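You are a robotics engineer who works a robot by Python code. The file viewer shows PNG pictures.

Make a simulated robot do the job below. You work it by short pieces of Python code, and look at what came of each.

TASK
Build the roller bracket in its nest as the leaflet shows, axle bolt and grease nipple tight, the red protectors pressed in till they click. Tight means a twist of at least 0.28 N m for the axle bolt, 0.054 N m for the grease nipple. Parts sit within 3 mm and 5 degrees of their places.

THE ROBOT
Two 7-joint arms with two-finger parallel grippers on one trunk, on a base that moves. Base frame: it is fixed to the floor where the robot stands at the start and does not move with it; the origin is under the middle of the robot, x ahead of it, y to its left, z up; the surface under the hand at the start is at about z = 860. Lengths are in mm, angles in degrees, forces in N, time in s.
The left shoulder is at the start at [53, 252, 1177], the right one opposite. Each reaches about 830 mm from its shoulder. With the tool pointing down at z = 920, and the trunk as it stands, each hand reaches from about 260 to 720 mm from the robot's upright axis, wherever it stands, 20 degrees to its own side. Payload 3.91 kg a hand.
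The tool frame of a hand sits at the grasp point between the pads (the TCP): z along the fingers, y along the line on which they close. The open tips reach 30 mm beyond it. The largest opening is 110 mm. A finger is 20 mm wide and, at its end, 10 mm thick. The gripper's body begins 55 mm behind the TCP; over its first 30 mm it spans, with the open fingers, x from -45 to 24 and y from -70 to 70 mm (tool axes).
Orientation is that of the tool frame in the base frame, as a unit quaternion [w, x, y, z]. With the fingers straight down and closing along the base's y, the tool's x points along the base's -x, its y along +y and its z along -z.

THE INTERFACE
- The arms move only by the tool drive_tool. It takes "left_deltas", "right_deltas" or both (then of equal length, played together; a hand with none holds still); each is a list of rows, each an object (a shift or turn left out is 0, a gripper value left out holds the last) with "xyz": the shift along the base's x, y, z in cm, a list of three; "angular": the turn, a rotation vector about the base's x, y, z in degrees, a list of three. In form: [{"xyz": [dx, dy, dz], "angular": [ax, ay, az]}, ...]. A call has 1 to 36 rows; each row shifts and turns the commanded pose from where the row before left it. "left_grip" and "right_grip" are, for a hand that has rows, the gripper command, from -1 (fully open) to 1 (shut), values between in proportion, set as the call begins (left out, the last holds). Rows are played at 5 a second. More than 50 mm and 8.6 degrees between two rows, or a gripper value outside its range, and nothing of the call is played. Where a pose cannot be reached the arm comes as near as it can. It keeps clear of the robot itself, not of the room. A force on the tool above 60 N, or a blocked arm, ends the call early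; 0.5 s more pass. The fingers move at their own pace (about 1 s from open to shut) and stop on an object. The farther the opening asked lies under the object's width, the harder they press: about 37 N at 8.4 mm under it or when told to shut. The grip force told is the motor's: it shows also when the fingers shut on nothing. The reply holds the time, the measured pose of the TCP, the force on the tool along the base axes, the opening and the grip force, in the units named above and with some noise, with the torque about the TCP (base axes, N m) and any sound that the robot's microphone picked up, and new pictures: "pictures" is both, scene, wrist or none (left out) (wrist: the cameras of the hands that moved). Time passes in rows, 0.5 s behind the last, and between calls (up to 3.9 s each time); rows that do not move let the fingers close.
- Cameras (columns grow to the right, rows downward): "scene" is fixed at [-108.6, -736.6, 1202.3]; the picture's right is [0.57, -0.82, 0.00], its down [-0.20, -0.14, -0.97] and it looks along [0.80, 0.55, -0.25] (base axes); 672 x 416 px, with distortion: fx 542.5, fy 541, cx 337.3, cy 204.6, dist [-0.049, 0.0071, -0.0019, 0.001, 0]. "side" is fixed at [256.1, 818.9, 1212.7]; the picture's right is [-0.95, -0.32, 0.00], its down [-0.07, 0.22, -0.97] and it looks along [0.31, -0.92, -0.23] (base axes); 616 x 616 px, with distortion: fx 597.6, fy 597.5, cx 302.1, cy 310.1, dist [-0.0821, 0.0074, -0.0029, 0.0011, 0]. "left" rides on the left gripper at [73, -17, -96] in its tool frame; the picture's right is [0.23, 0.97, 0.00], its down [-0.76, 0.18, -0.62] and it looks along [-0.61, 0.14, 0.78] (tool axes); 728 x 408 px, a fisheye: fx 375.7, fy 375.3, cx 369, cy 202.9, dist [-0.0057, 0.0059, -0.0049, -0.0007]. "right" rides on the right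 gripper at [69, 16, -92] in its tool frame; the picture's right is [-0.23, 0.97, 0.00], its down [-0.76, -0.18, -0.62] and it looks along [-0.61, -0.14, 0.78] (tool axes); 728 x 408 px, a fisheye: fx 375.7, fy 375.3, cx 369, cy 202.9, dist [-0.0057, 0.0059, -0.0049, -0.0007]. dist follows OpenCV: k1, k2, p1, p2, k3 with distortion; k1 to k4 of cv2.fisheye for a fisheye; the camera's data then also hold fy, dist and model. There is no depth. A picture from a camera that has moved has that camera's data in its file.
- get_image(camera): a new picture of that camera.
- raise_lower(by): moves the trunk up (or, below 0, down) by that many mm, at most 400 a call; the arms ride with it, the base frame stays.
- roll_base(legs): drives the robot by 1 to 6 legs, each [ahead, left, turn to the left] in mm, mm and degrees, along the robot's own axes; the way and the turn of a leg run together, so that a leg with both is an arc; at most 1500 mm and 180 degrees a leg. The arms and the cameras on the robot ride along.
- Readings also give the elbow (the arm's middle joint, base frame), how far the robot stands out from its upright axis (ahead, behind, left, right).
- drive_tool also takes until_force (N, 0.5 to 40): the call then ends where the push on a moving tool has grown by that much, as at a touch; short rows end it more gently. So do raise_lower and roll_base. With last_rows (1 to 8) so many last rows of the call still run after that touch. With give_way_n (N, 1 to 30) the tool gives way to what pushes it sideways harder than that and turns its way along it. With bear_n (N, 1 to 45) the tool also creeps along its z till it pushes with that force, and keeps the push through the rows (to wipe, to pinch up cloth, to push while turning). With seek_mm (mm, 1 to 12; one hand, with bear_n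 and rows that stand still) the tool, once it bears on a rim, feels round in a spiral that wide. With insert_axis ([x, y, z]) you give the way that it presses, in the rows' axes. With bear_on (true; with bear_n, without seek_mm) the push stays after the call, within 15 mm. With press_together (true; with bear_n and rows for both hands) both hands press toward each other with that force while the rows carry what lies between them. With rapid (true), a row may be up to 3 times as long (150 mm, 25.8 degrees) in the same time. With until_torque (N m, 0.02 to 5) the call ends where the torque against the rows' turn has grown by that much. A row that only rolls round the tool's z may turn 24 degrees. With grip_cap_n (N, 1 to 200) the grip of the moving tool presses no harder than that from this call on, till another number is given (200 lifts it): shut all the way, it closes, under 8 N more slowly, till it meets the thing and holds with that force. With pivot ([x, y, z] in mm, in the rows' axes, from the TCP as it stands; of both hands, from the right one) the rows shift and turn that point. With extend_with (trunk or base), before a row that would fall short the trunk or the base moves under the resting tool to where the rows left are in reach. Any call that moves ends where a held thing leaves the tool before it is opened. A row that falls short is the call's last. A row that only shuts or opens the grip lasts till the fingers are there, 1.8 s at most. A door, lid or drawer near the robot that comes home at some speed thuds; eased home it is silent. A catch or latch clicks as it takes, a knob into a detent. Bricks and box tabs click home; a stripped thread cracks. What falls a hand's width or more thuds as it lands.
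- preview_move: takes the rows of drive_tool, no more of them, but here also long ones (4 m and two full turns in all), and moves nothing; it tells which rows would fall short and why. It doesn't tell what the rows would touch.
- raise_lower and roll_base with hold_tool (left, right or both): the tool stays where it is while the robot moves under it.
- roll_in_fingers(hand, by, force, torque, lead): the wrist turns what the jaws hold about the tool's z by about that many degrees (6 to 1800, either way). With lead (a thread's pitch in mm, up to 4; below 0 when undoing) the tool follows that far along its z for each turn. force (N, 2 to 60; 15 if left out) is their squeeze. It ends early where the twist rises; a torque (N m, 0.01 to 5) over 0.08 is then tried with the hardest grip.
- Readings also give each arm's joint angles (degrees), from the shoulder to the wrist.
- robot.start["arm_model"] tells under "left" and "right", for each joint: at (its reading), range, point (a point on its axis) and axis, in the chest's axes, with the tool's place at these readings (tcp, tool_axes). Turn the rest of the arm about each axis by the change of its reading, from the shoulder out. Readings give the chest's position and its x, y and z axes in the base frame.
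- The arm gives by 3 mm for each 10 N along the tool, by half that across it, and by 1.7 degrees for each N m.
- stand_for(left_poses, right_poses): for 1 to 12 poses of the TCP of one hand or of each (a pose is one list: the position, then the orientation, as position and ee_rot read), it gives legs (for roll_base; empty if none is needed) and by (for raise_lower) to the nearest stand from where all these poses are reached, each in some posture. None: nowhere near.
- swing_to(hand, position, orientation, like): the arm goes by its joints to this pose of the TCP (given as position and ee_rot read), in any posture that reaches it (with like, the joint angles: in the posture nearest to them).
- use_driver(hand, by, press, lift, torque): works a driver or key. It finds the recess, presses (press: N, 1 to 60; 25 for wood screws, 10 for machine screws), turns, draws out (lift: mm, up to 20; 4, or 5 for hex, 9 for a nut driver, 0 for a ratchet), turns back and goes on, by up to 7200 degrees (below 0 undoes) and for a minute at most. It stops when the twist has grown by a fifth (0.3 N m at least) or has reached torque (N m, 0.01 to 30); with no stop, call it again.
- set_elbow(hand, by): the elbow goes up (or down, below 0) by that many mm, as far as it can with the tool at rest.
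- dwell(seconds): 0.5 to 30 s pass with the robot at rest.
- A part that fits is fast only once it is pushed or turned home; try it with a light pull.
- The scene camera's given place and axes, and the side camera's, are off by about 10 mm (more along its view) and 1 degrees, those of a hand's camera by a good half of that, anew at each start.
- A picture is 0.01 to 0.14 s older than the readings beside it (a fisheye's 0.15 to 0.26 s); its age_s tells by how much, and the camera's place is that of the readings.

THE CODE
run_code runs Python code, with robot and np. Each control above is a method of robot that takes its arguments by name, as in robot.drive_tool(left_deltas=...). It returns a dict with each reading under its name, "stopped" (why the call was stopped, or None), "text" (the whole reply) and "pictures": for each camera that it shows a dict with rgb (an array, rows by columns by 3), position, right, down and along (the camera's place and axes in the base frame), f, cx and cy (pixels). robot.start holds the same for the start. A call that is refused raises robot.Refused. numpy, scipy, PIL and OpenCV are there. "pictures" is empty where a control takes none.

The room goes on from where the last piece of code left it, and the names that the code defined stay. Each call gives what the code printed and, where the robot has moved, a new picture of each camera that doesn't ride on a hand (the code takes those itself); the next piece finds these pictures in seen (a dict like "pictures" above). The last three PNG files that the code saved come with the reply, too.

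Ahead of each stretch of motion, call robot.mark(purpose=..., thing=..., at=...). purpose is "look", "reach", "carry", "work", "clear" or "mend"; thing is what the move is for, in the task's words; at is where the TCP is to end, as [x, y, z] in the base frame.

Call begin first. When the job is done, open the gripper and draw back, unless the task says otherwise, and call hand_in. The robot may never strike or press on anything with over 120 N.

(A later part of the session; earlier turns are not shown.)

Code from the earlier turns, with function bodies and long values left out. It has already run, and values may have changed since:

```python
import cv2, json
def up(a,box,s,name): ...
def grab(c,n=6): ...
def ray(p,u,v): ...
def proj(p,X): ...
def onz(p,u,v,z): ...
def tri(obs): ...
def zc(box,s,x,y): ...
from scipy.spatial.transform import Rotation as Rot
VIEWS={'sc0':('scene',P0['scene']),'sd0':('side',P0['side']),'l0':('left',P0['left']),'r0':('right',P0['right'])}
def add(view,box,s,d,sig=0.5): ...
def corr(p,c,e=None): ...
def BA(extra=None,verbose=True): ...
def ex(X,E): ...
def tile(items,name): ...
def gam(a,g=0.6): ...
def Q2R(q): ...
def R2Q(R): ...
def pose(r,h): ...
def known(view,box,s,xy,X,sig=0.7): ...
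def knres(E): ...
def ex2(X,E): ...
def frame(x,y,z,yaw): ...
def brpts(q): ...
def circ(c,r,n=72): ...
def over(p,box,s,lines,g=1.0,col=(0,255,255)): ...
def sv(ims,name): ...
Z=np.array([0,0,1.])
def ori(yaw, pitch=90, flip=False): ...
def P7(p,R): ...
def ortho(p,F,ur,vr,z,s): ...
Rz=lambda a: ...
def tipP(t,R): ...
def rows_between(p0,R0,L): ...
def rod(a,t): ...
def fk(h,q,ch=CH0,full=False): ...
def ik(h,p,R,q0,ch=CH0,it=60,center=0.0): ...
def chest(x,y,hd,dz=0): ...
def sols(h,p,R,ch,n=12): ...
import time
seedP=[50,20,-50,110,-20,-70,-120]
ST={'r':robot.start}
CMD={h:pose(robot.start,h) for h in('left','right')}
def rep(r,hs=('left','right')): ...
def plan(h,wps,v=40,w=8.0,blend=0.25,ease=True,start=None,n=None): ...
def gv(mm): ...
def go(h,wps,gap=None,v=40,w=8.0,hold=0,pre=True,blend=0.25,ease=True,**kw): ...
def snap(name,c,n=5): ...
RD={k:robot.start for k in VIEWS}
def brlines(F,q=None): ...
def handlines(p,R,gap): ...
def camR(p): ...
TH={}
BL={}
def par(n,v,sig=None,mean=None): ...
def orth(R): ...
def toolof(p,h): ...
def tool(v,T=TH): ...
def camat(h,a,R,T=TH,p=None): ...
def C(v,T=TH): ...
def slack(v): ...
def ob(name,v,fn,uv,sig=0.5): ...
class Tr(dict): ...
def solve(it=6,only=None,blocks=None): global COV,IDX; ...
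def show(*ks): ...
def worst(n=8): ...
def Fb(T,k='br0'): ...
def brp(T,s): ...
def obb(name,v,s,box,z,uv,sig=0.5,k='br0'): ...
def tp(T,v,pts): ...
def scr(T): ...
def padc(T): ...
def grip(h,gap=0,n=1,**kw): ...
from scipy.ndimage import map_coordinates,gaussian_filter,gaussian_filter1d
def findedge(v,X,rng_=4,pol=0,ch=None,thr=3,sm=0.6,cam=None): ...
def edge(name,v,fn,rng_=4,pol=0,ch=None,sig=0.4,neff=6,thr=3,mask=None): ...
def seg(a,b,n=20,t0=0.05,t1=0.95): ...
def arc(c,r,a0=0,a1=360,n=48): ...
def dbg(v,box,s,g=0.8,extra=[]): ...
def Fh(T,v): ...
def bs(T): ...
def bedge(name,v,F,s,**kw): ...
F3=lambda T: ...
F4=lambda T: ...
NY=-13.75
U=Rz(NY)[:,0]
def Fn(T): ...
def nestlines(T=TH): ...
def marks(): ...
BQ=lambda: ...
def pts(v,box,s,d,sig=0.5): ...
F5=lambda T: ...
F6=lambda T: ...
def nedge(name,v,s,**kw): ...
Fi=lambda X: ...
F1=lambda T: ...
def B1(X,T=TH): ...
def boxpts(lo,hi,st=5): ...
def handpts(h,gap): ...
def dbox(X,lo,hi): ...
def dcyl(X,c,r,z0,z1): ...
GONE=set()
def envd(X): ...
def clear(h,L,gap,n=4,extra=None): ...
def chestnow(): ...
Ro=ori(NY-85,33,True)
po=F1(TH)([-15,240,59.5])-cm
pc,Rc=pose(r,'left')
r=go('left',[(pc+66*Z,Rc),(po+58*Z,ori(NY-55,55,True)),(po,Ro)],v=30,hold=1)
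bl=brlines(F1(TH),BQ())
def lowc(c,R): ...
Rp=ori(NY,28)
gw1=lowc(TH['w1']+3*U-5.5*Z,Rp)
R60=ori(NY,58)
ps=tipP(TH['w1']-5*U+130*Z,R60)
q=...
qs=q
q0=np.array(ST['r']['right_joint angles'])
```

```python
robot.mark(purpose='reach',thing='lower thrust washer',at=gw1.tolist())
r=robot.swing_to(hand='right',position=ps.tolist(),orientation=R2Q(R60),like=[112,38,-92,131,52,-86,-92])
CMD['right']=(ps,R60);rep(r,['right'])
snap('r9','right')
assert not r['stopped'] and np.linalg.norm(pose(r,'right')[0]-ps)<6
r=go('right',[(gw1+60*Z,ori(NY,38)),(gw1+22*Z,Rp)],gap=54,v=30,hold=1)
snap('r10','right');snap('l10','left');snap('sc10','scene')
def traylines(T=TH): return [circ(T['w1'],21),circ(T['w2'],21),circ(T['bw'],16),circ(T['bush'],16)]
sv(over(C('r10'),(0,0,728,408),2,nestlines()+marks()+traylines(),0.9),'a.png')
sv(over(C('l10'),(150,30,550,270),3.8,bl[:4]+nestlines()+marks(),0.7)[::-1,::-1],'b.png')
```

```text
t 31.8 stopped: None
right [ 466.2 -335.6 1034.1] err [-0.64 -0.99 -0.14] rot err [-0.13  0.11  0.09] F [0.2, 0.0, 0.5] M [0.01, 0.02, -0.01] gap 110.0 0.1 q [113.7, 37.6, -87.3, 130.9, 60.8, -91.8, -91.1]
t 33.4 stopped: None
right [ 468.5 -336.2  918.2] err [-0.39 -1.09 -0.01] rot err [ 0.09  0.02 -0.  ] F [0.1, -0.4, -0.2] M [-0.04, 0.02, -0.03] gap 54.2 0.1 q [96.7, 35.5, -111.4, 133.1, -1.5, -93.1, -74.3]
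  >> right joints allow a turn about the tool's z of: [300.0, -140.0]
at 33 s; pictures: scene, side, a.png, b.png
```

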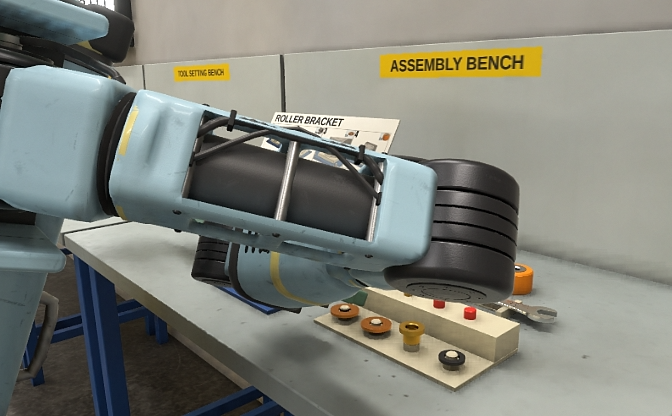

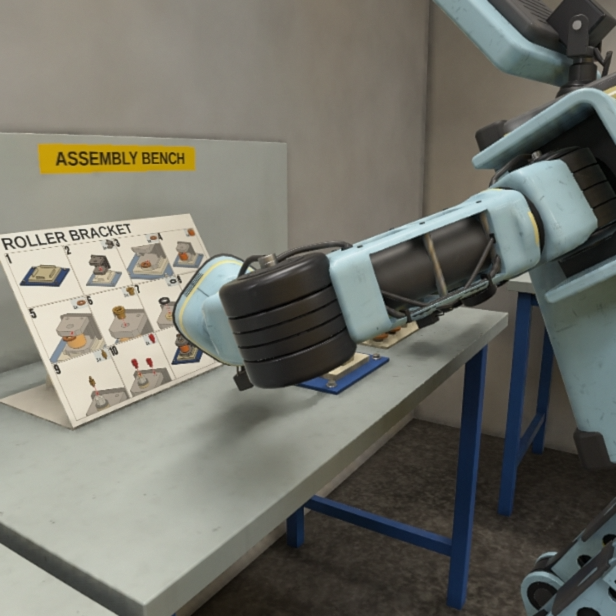

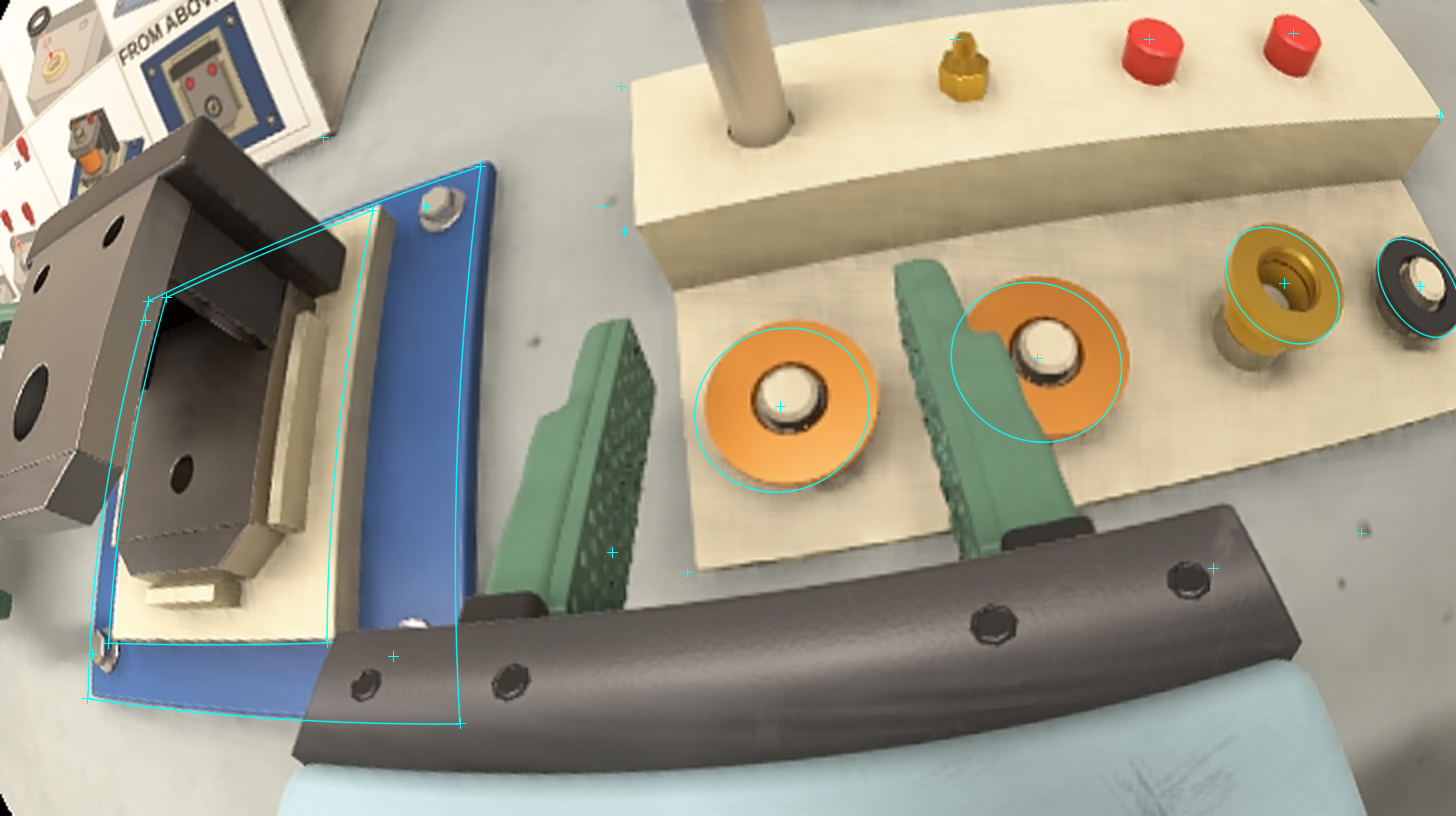

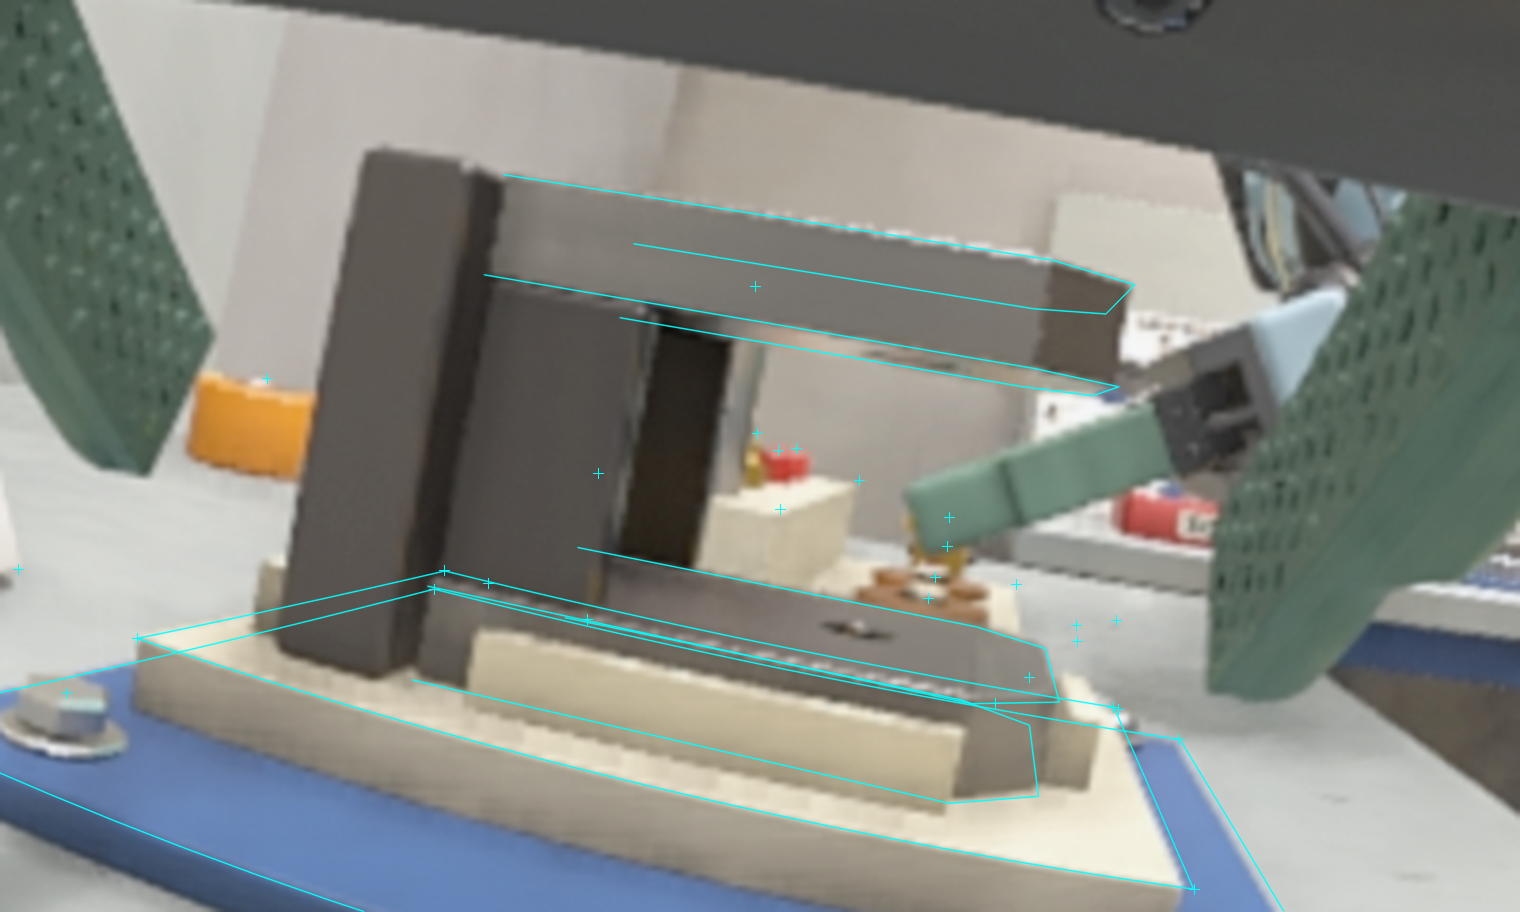

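```python
par('tray',[*TH['kFL'],NY],[2,2,2,.5]);par('ts',[54.2,249,79,34.4],2);par('rad',[21,8.5,16,16,8.5,29],1)
def Ft(T): return frame(*T['tray'])
for k,f in dict(kFL=lambda a:(0,0,0),kBL=lambda a:(a[0],0,0),kFR=lambda a:(0,-a[1],0),pFL=lambda a:(-a[2],0,-a[3]),pFR=lambda a:(-a[2],-a[1],-a[3])).items():
    BL['t_'+k]=lambda T,k=k,f=f:(Ft(T)(f(T['ts']))-T[k])/0.4
def m_tray(T):
    a,l,f,dz=T['ts'];S=[((0,0,0),(0,-l,0),40),((a,0,0),(a,-l,0),40),((0,0,0),(a,0,0),12),((0,-l,0),(a,-l,0),12),((-f,0,-dz),(-f,-l,-dz),40),((-f,0,-dz),(0,0,-dz),14),((-f,-l,-dz),(0,-l,-dz),14),((0,0,-dz),(0,-l,-dz),40),((0,0,0),(0,0,-dz),8),((0,-l,0),(0,-l,-dz),8)]
    F=Ft(T);return [F(seg(*s)) for s in S]
def m_nest(T):
    a,b,c,d,e,dz=T['ns'];F=Fn(T)
    S=[((-a,-b,0),(a,-b,0)),((-a,b,0),(a,b,0)),((-a,-b,0),(-a,b,0)),((a,-b,0),(a,b,0)),((e-c,-d,-dz),(e+c,-d,-dz)),((e-c,d,-dz),(e+c,d,-dz)),((e-c,-d,-dz),(e-c,d,-dz)),((e+c,-d,-dz),(e+c,d,-dz))]
    return [F(seg(*s,24)) for s in S]
def m_br(T):
    d=bs(T);F=F1(T);L=[];a,b,c,h=d.a,d.b,d.c,d.h
    ol=[(b,h),(-a+c,h),(-a,h-c),(-a,-h+c),(-a+c,-h),(b,-h)]
    for z in(d.H,d.H-d.t,d.t2):
        for i in range(5): L.append(seg((*ol[i],z),(*ol[i+1],z),(16,5,12,5,16)[i],.1,.9))
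    for i in(1,2,3,4): L.append(seg((*ol[i],d.H),(*ol[i],d.H-d.t),6,.2,.8))
    L+=[arc((0,0,d.H),d.R,n=32),arc((0,0,d.t2),d.r2,n=20),arc((d.hu,d.hv,d.H),d.r,n=16),arc((d.hu,-d.hv,d.H),d.r,n=16)]
    return [F(l) for l in L]
def m_w1(T): return [arc(T['w1'],T['rad'][0],n=36)]
def m_w2(T): return [arc(T['w2'],T['rad'][0],n=36)]
def occl(X):
    b=B1(X);n=Fi(X);ch=(-b[:,0]+np.abs(b[:,1])-59.7)/1.414;t=(X-TH['tray'][:3])@Rz(TH['tray'][3])
    L=[dbox(n,[-74.5,-61.6,-20],[74.5,61.6,0]),dbox(n,[-64,-20,0],[-57,20,12]),dbox(n,[59,-39,0],[66,39,12]),dbox(n,[-43,41,0],[29,48,12]),dbox(n,[-43,-48,0],[29,-41,12]),
       np.maximum(dbox(b,[-33,-40,0],[62,40,14.8]),ch),np.maximum(dbox(b,[-33,-40,62.5],[62,40,77.8]),ch),dbox(b,[36,-40,0],[62,40,77]),dbox(b,[62,-51,0],[81,51,77]),dbox(t,[0,-249,-40],[54,0,0]),dbox(t,[-79,-249,-40],[54,0,-34.4])]
    for k,rr,hh in[('w1',21,4),('w2',21,4),('bush',18,30),('bw',18,14),('bolt',12,70),('nip',8,18),('r1',10,12),('r2',10,12),('rol',31,38)]:
        if k not in GONE: L.append(dcyl(X,TH[k],rr,TH[k][2]-hh,TH[k][2]))
    for c,rr,z0,z1 in PLACED: L.append(dcyl(b,np.array(c),rr,z0,z1))
    return np.minimum.reduce(L)
PLACED=[]
def handmask(v,gap):
    c=camat(VIEWS[v][0],np.zeros(3),np.eye(3));m=np.zeros(c['rgb'].shape[:2],np.uint8);g=gap/2
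    for sg in(1,-1):
        for lo,hi in[([-10.5,g,4],[10.5,g+10.5,30.5]),([-11,g,-47],[11,g+17,6]),([-12,g,-56],[12,g+19,-45])]:
            cv2.fillConvexPoly(m,cv2.convexHull(proj(c,boxpts(lo,hi)*[1,sg,1]).astype(np.int32)),1)
    e=proj(c,seg((23,-75,-55),(23,75,-55),30,0,1));cv2.fillPoly(m,[np.vstack([e,[[728,408],[0,408]]]).astype(np.int32)],1)
    return cv2.dilate(m,np.ones((9,9),np.uint8))
def visible(v,X,other=None):
    c=C(v);o=c['position'];d=o-X;Ld=np.linalg.norm(d,axis=1);d/=Ld[:,None];ok=np.ones(len(X),bool)
    for s in np.concatenate([np.arange(3,60,1.5),np.arange(60,450,4.)]): ok&=(occl(X+d*s)>-0.9)|(s>Ld)
    uv=proj(c,X);Hh,W=c['rgb'].shape[:2];ok&=(uv[:,0]>4)&(uv[:,1]>4)&(uv[:,0]<W-5)&(uv[:,1]<Hh-5)&((X-o)@c['along']>10)
    a=VIEWS[v][1]['rgb'].astype(int);m=cv2.dilate(cv2.erode(((a[...,1]-a[...,0]>10)&(a[...,1]-a[...,2]>3)).astype(np.uint8),np.ones((3,3),np.uint8)),np.ones((9,9),np.uint8))
    h=VIEWS[v][0]
    if h in('left','right'): m|=handmask(v,RD[v][h+'_finger_gap'])
    for Y in(other or []): 
        mm=np.zeros_like(m);cv2.fillConvexPoly(mm,cv2.convexHull(proj(c,Y).astype(np.int32)),1);m|=cv2.dilate(mm,np.ones((7,7),np.uint8))
    ii=np.clip(uv.round().astype(int),0,[W-1,Hh-1]);return ok&(m[ii[:,1],ii[:,0]]==0)
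def match(v,Ls,rng_,thr=4,ch=(.3,.55,.15)):
    p=C(v);g=gaussian_filter(VIEWS[v][1]['rgb'].astype(float)@np.array(ch),0.6);uv=[];n=[]
    for X in Ls:
        a=proj(p,X);t=np.gradient(a,axis=0);t/=np.linalg.norm(t,axis=1)[:,None]+1e-9;uv.append(a);n.append(np.stack([t[:,1],-t[:,0]],1))
    uv=np.vstack(uv);n=np.vstack(n);s=np.arange(-rng_,rng_+.01,.1);q=uv[:,None]+n[:,None]*s[None,:,None]
    d=np.abs(np.gradient(map_coordinates(g,[q[...,1],q[...,0]],order=3,mode='nearest'),.1,axis=1))
    pk=np.zeros_like(d,bool);pk[:,1:-1]=(d[:,1:-1]>=d[:,:-2])&(d[:,1:-1]>d[:,2:])
    sc=d*pk*np.exp(-(s/rng_)**2);k=sc.argmax(1);i=np.arange(len(k))
    return uv+n*s[k][:,None],n,pk[i,k]&(d[i,k]>thr)
def medge(name,v,mf,rng_,vis,sig=1.0,thr=4,ch=(.3,.55,.15)):
    o,n,ok=match(v,mf(TH),rng_,thr,ch);ok&=vis;o=o[ok];n=n[ok]
    BL[name]=lambda T:((proj(C(v,T),np.vstack(mf(T))[ok])-o)*n).sum(1)/sig if ok.any() else np.zeros(0)
    ME[name]=(v,o,mf,vis)
ME={}
def locate(v,ms=(m_tray,m_nest,m_br),other=None,rs=(9,6,4,2.5,2),q=False,sig=1.0):
    if VIEWS[v][0] in('left','right'): par('d_'+v,TH.get('d_'+v,[0]*6),[1.5,1.5,1.5,.45,.45,.45],[0]*6)
    mf=lambda T:sum([m(T) for m in ms],[])
    for i,rg in enumerate(rs):
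        if i in(0,2): vis=visible(v,np.vstack(mf(TH)),other)
        medge('E'+v,v,mf,rg,vis,sig)
        if 'd_'+v in TH: solve(3,['d_'+v],['E'+v])
    if not q:
        r=BL['E'+v](TH);print(v,len(r),'med',np.median(np.abs(r)).round(2),end=' ')
        if 'd_'+v in TH: show('d_'+v)
def dbm(v,box=(0,0,728,408),s=2,g=0.85,extra=[]):
    im=over(C(v),box,s,extra,g)
    for vv,o,mf,vis in ME.values():
        if vv==v:
            for a in (proj(C(v),np.vstack(mf(TH))[vis])-np.array(box[:2])+.5)*s-.5: cv2.circle(im,(int(round(a[0])),int(round(a[1]))),2,(0,255,255),-1)
            for a in (o-np.array(box[:2])+.5)*s-.5: cv2.circle(im,(int(round(a[0])),int(round(a[1]))),1,(255,0,0),-1)
    return im
allm=(m_tray,m_nest,m_br,m_w1,m_w2)
for v in('r10','r9','r8','l10'): locate(v,allm if v[0]=='r' else allm[:3])
for v in('r0','l0'): locate(v,(m_tray,m_nest,m_w1,m_w2),rs=(2,2))
sv(dbm('r10'),'a.png');sv(dbm('r9'),'b.png');sv(dbm('l10',(150,30,550,270),3.8)[::-1,::-1],'c.png')
```

```text
r10 525 med 0.5 d_r10 [ 0.12  2.78  0.02 -0.08  0.32  0.17] +- [0.06 0.08 0.1  0.03 0.06 0.02]
r9 499 med 0.31 d_r9 [ 1.45  3.16  0.59  0.37 -0.18 -0.04] +- [0.21 0.22 0.15 0.06 0.08 0.02]
r8 448 med 0.31 d_r8 [ 2.9   2.22 -1.4  -0.16 -0.04 -0.21] +- [0.69 0.79 0.79 0.09 0.13 0.07]
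l10 353 med 0.48 d_l10 [-0.5   0.5  -0.2  -0.18  0.18 -0.  ] +- [0.15 0.24 0.09 0.04 0.05 0.04]
r0 353 med 0.27 d_r0 [ 2.47 -0.62 -0.33  0.21  0.28  0.05] +- [0.72 0.79 0.8  0.1  0.15 0.08]
l0 331 med 0.21 d_l0 [ 1.95 -0.78 -0.23  0.    0.29 -0.03] +- [0.82 0.67 0.85 0.12 0.16 0.07]
at 33 s; pictures: a.png, b.png, c.png
```

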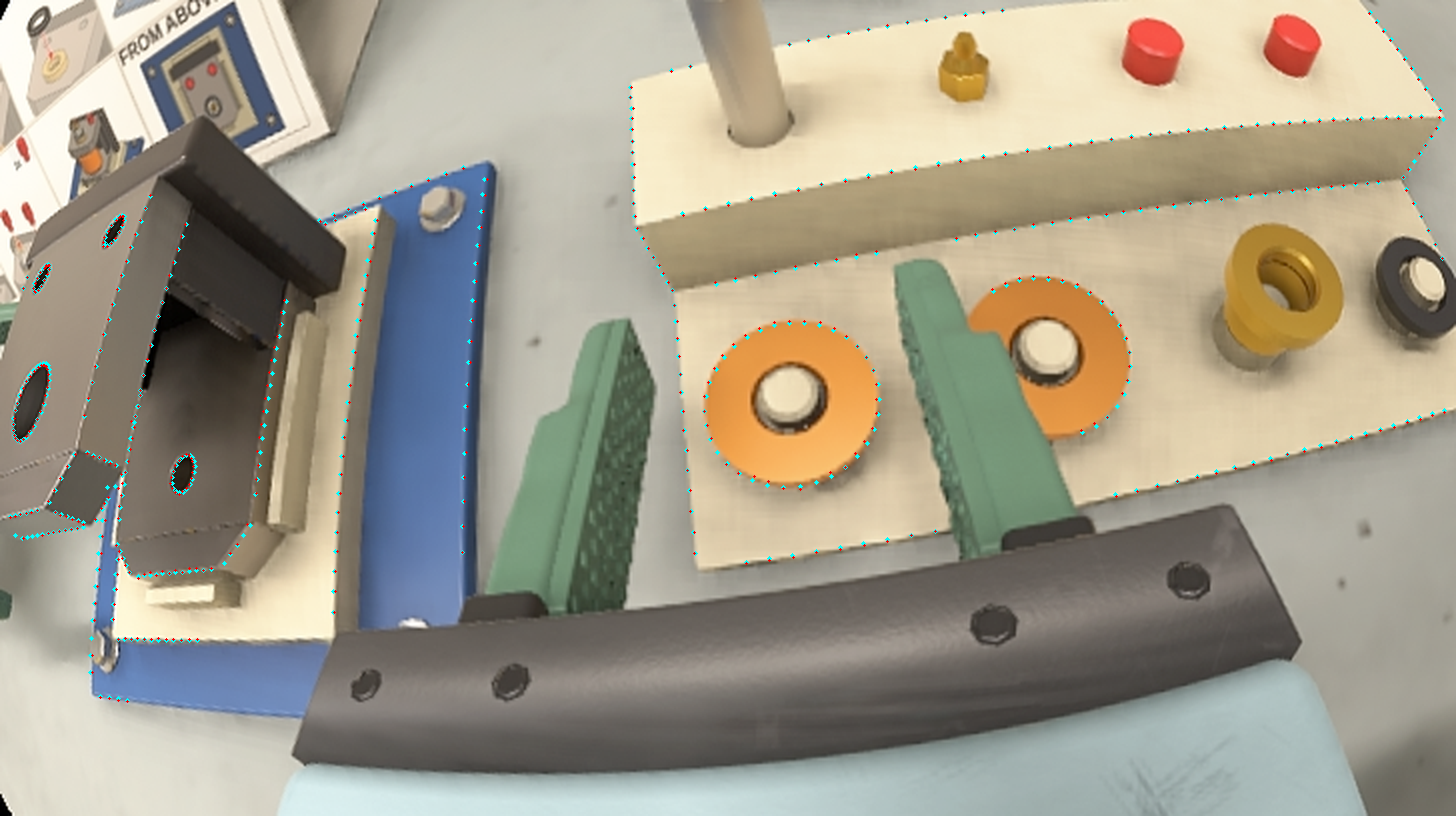

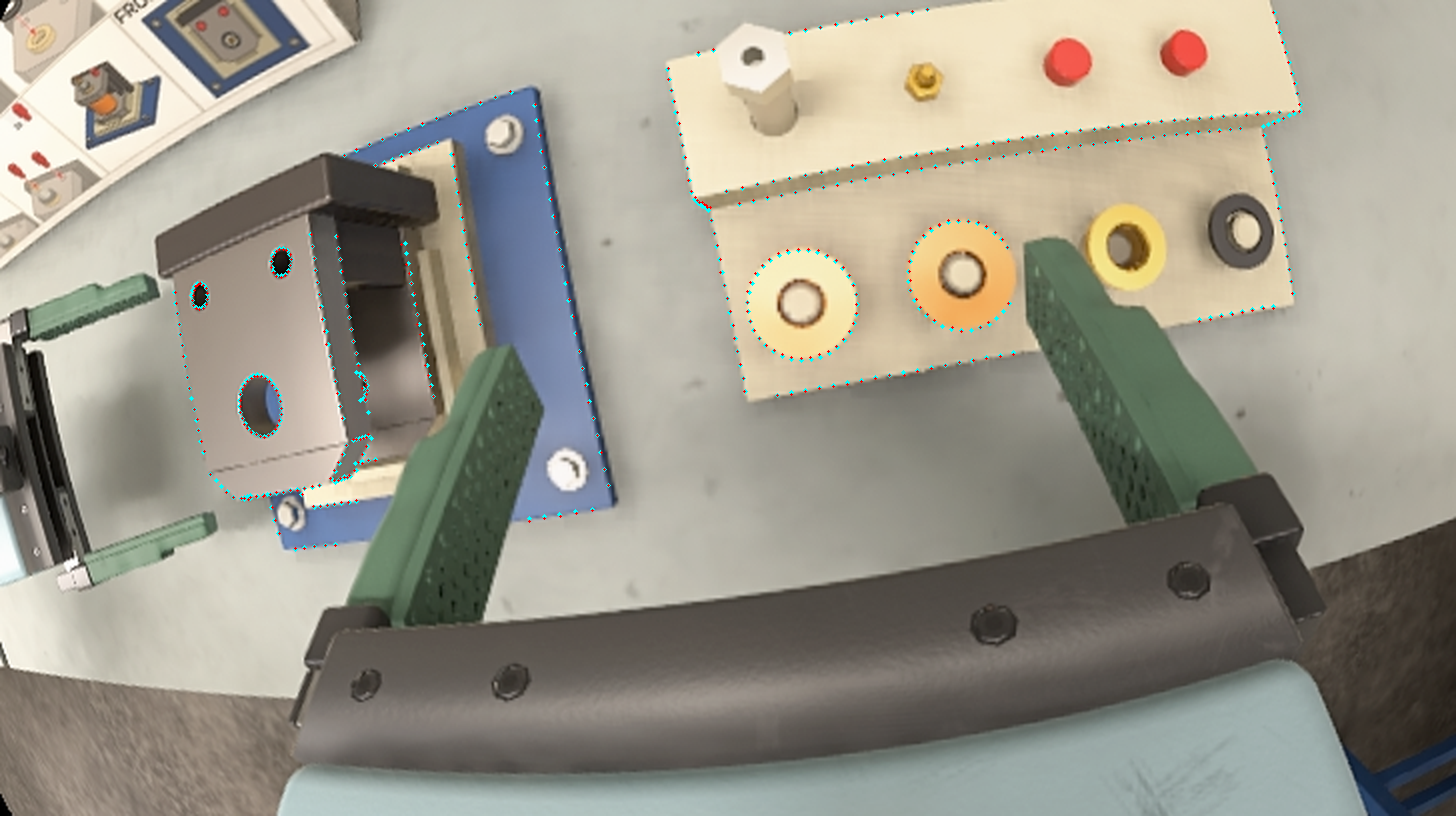

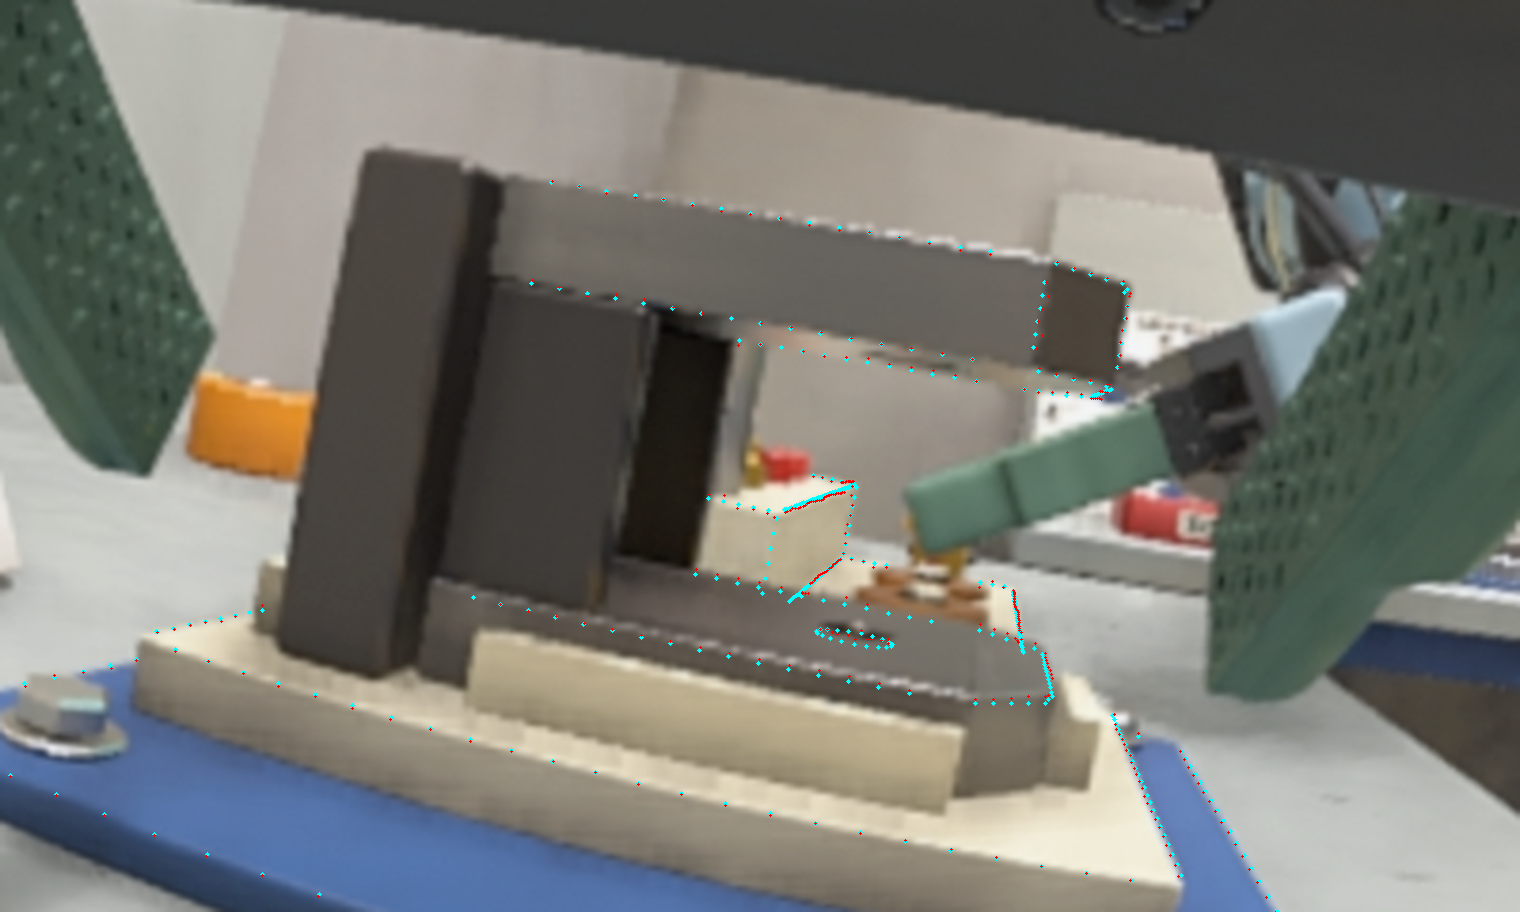

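```python
VM={'r10':allm,'r9':allm,'r8':allm,'l10':allm[:3],'r0':(m_tray,m_nest,m_w1,m_w2),'l0':(m_tray,m_nest,m_w1,m_w2),'sc8':allm[:3]}
def padg(T,gap):
    w,z,g=T['pad'];g=g-55+gap/2;return [[w,-g,z],[-w,-g,z],[w,g,z],[-w,g,z]]
ob('pdr10','r10',lambda T:tp(T,'r10',padg(T,54.2)[:3]),[zc((0,0),2,*a) for a in[(628,317),(657,382),(894,262)]],0.9)
ob('fl10','l10',lambda T:tp(T,'r10',[[10,37,30],[-10,37,30]]),[zc((150,30),3.8,1519-x,911-y) for x,y in[(902,492),(925,554)]],0.7)
pts('r9',(0,0),2,dict(bolt=(752,57),r1=(1069,61),r2=(1186,52),bush=(1127,247),bw=(1241,231),d3=(1241,413)),0.7)
pts('r10',(0,0),2,dict(r1=(1155,37),r2=(1296,33),bush=(1285,281),d3=(1364,528),d1=(611,201),sBR=(437,202)),0.8)
t0=time.time()
for it in range(2):
    solve(2)
    for v,ms in VM.items(): locate(v,ms,rs=(2.5,2),q=True)
solve(2);print(time.time()-t0)
show('left','right','scr','pad','tz','brs','hr','br1','nest','ns','tray','ts','rad','w1','w2','bush','bw','bolt','rol',*['d_'+v for v in VM if 'd_'+v in TH]);worst()
for v in VM: print(v,np.median(np.abs(BL['E'+v](TH))))
def where(v):
    h=VIEWS[v][0];a,R=tool(v);e=a-CMD[h][0];print(v,'true-cmd uvz',e@Rz(NY),'rot uvz',Rot.from_matrix(R@CMD[h][1].T).as_rotvec(degrees=True)@Rz(NY));return a,R
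a,R=where('r10')
```

```text
6.696239233016968
left [-1.39  6.46  2.97  0.1  -0.05  0.62 -0.12] +- [0.18 0.37 0.46 0.13 0.08 0.05 0.15]
right [ -3.96  -6.   -18.27  -0.57  -0.71   0.02  -0.03] +- [0.19 0.4  0.47 0.13 0.09 0.07 0.1 ]
scr [ 23.14  25.11  45.73 -64.08] +- [0.35 0.14 0.24 0.37]
pad [ 9.59 29.62 55.67] +- [0.11 0.37 0.17]
tz [860.04] +- [0.4]
brs [ 32.88  61.74  79.66  13.29  78.38  15.35  15.84  48.02  23.98  36.27  19.04 101.64  77.22] +- [0.13 0.23 0.17 0.11 0.18 0.09 0.16 0.15 0.12 0.41 0.33 0.6  0.5 ]
hr [11.4   5.05  6.41] +- [0.06 0.12 0.16]
br1 [ 538.65 -152.89  879.28  -13.82] +- [0.43 0.44 0.36 0.13]
nest [ 561.13 -157.96  879.05  -13.84] +- [0.45 0.43 0.36 0.09]
ns [74.83 62.1  94.26 99.37 -2.95 12.36] +- [0.16 0.14 0.17 0.16 0.16 0.12]
tray [ 538.26 -322.46  898.97  -13.84] +- [0.52 0.49 0.39 0.07]
ts [ 55.08 249.43  79.95  33.78] +- [0.17 0.4  0.14 0.13]
rad [21.16  8.5  16.   16.    8.5  29.  ] +- [0.06 1.   1.   1.   1.   1.  ]
w1 [ 487.55 -340.73  878.3 ] +- [0.53 0.51 0.44]
w2 [ 472.33 -401.99  878.25] +- [0.58 0.56 0.46]
bush [ 457.22 -462.77  895.13] +- [0.67 0.67 0.57]
bw [ 442.12 -523.45  878.78] +- [0.78 0.76 0.64]
bolt [ 554.15 -362.34  963.32] +- [0.62 0.59 0.56]
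rol [ 741.13 -509.89  897.11] +- [1.14 1.03 0.84]
d_r10 [-0.47  1.5   0.12  0.01  0.11  0.17] +- [0.56 0.52 0.42 0.11 0.15 0.09]
d_r9 [ 0.5   1.69  1.15  0.42 -0.46 -0.03] +- [0.58 0.56 0.45 0.11 0.16 0.09]
d_r8 [ 1.05  0.33 -1.02 -0.03 -0.03 -0.19] +- [0.92 0.97 0.93 0.12 0.18 0.12]
d_l10 [-0.26  1.12  0.34 -0.13  0.23 -0.1 ] +- [0.46 0.58 0.38 0.14 0.08 0.1 ]
d_r0 [ 0.25 -1.26 -0.26  0.19  0.18  0.01] +- [0.7  0.72 0.58 0.08 0.16 0.11]
d_l0 [ 0.5  -0.91  0.28 -0.02  0.18 -0.01] +- [0.62 0.69 0.57 0.1  0.16 0.1 ]
[('r9d3', 90.7), ('r10d3', 66.1), ('fl10', 4.5), ('br1z', 1.6), ('r0bFL', 1.5), ('l3e2', 1.4), ('sc0sFL', 1.3), ('l0bFR', 1.3)]
r10 0.21328220222224176
r9 0.22470657663667487
r8 0.1937447312287695
l10 0.22572832409265356
r0 0.2860829769360152
l0 0.18601187384961176
sc8 0.10629835353205869
r10 true-cmd uvz [-1.33 -1.3   0.28] rot uvz [ 0.01  0.06 -0.09]
at 33 s; pictures: none, as the robot has not moved
```

```python
BL.pop('r9d3');BL.pop('r10d3');print(BL['fl10'](TH)*.7)
sv([over(C('l10'),(230,95,330,175),9,handlines(a,R,54.2)[:4]+traylines(),0.8)[::-1,::-1],over(C('r10'),(270,115,500,300),3.4,handlines(a,R,55.5)[:4],0.8)],'a.png')
```

```text
[-3.33  2.79 -2.01  4.  ]
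at 33 s; pictures: a.png
```

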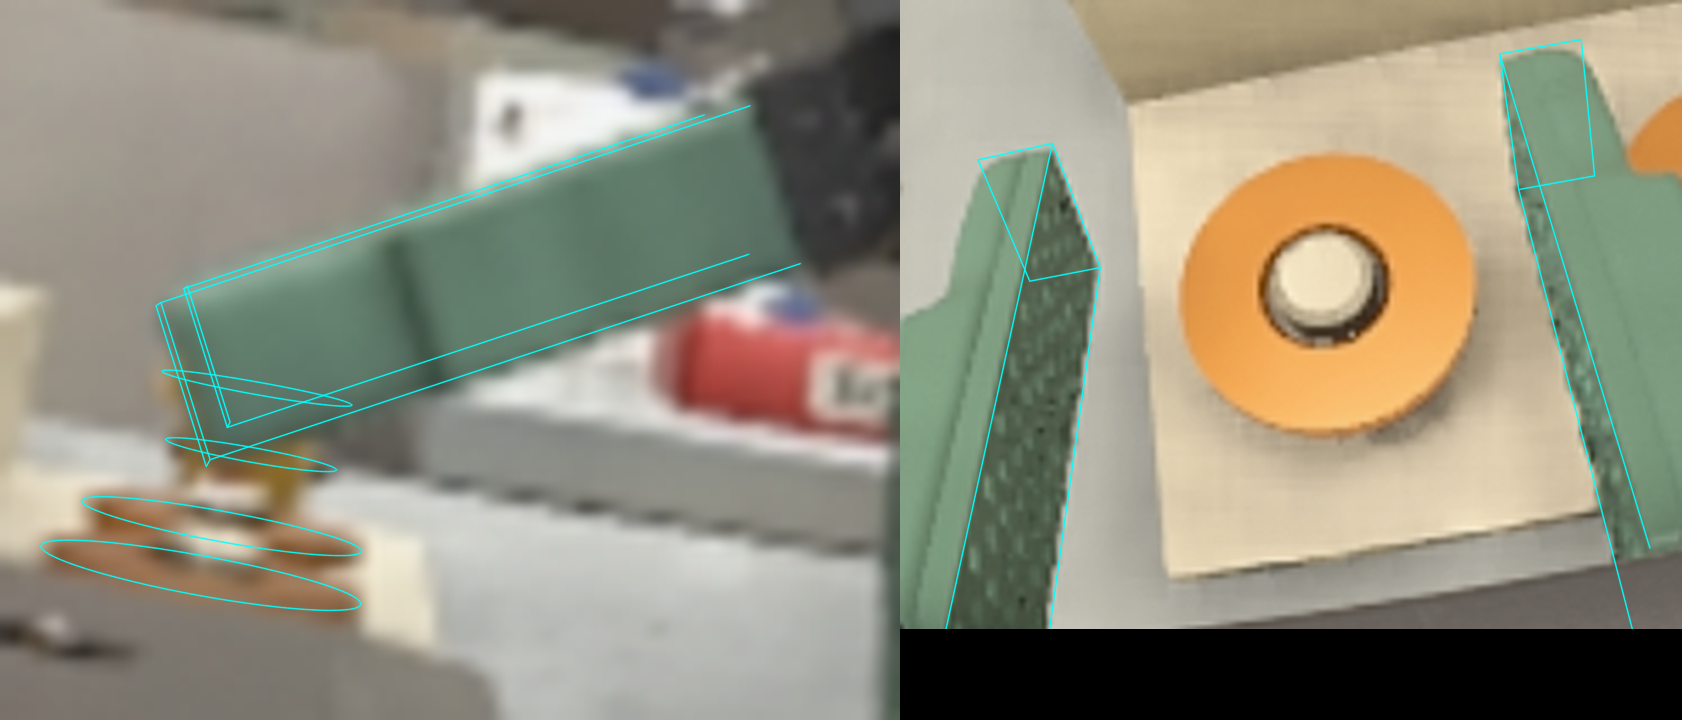

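```python
ob('fl10','l10',lambda T:tp(T,'r10',[[10,-33,30],[-10,-33,30]]),[zc((230,95),9,899-x,719-y) for x,y in[(152,307),(210,470)]],0.7)
solve(2)
NY=-13.84;U=Rz(NY)[:,0];V=Rz(NY)[:,1];Rp=ori(NY,28)
a,R=where('r10');OFF=a-CMD['right'][0]
gw1=lowc(TH['w1']+3*U-5.5*Z,Rp)
r=go('right',[(gw1-OFF,Rp)],v=12,hold=1)
snap('r11','right');locate('r11',allm);a,R=where('r11')
print('washer rel. lower corner',(TH['w1']-(a+R@[-10,0,30]))@Rz(NY))
sv(dbm('r11'),'a.png')
```

```text
r10 true-cmd uvz [-1.45 -1.32  0.36] rot uvz [-0.02  0.06 -0.09]
t 34.5 stopped: None
right [ 470.7 -336.   895.2] err [-0.35 -0.69 -0.08] rot err [0.11 0.18 0.09] F [-0.1, 0.5, 0.6] M [0.0, 0.0, 0.03] gap 54.2 0.2 q [94.4, 34.7, -112.8, 129.9, -4.3, -91.5, -73.2]
  >> right joints allow a turn about the tool's z of: [310.0, -130.0]
r11 445 med 0.27 d_r11 [-3.76  0.11  2.39  0.08 -0.1   0.1 ] +- [0.06 0.07 0.1  0.03 0.07 0.02]
r11 true-cmd uvz [-2.07 -1.03  2.47] rot uvz [ 0.08 -0.14 -0.03]
washer rel. lower corner [-2.44 -0.3   3.34]
at 35 s; pictures: scene, side, a.png
```

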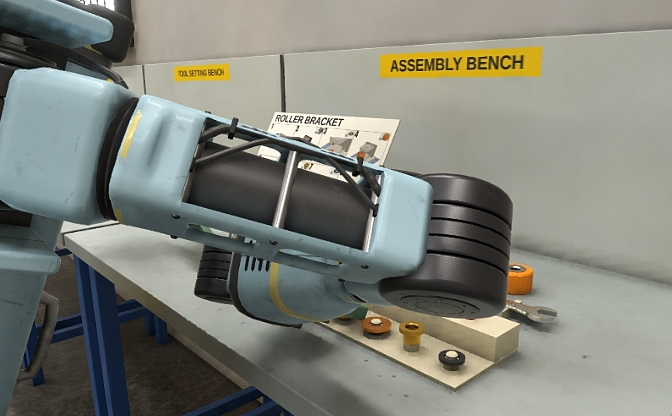

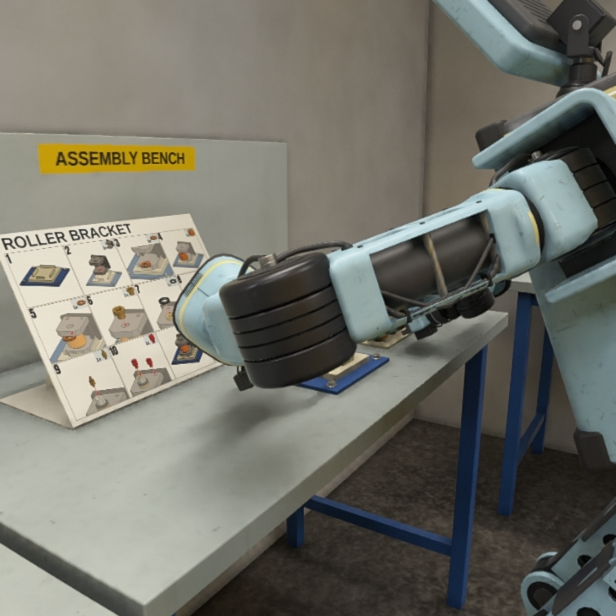

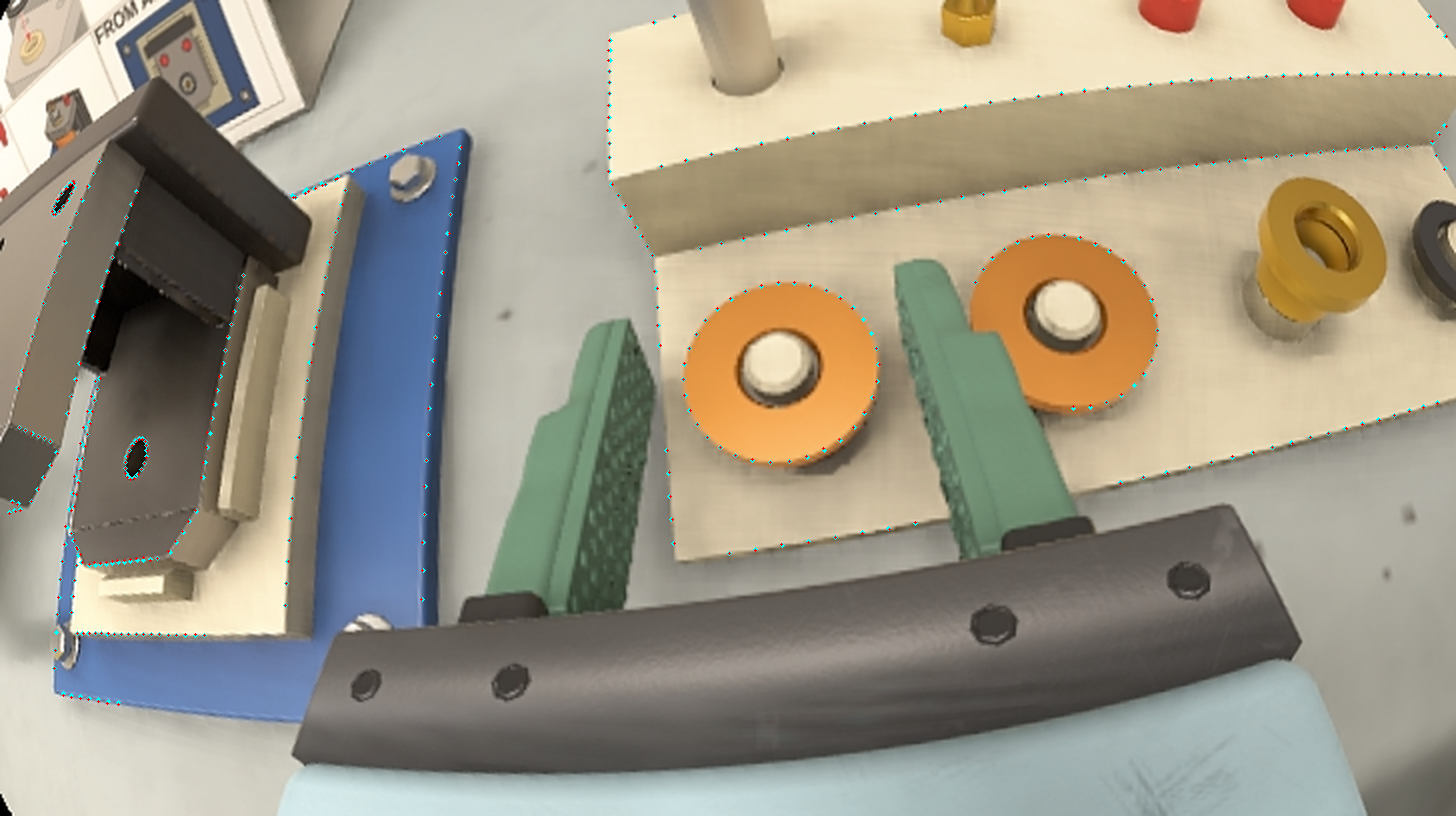

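```python
print(VIEWS['r11'][1]['age_s'])
r=go('right',[(CMD['right'][0]-0.6*Z,Rp)],gap=0,hold=3,grip_cap_n=20,pre=False)
snap('r12','right');locate('r12',(m_tray,m_nest,m_br,m_w2));a,R=where('r12')
print('washer rel. lower corner',(TH['w1']-(a+R@[-10,0,30]))@Rz(NY))
sv(dbm('r12',(270,110,520,290),5,extra=traylines()),'a.png')
```

```text
0.232
t 36.1 stopped: None
right [ 470.  -335.8  894.4] err [-1.05 -0.49 -0.28] rot err [0.11 0.18 0.09] F [-0.1, -0.6, -0.1] M [0.04, 0.03, -0.03] gap 41.1 17.8 q [94.3, 34.7, -112.8, 129.8, -4.4, -91.4, -73.2]
  >> left_mean force: [0.12, -0.19, -0.38]
  >> right_mean force: [-0.2, -0.24, 0.31]
  >> right joints allow a turn about the tool's z of: [310.0, -130.0]
r12 397 med 0.29 d_r12 [-1.74 -0.16 -0.29  0.04 -0.19 -0.02] +- [0.07 0.09 0.11 0.03 0.07 0.03]
r12 true-cmd uvz [-1.01 -0.72 -0.96] rot uvz [ 0.08 -0.16  0.  ]
washer rel. lower corner [-3.5  -0.63  7.36]
at 36 s; pictures: scene, side, a.png
```

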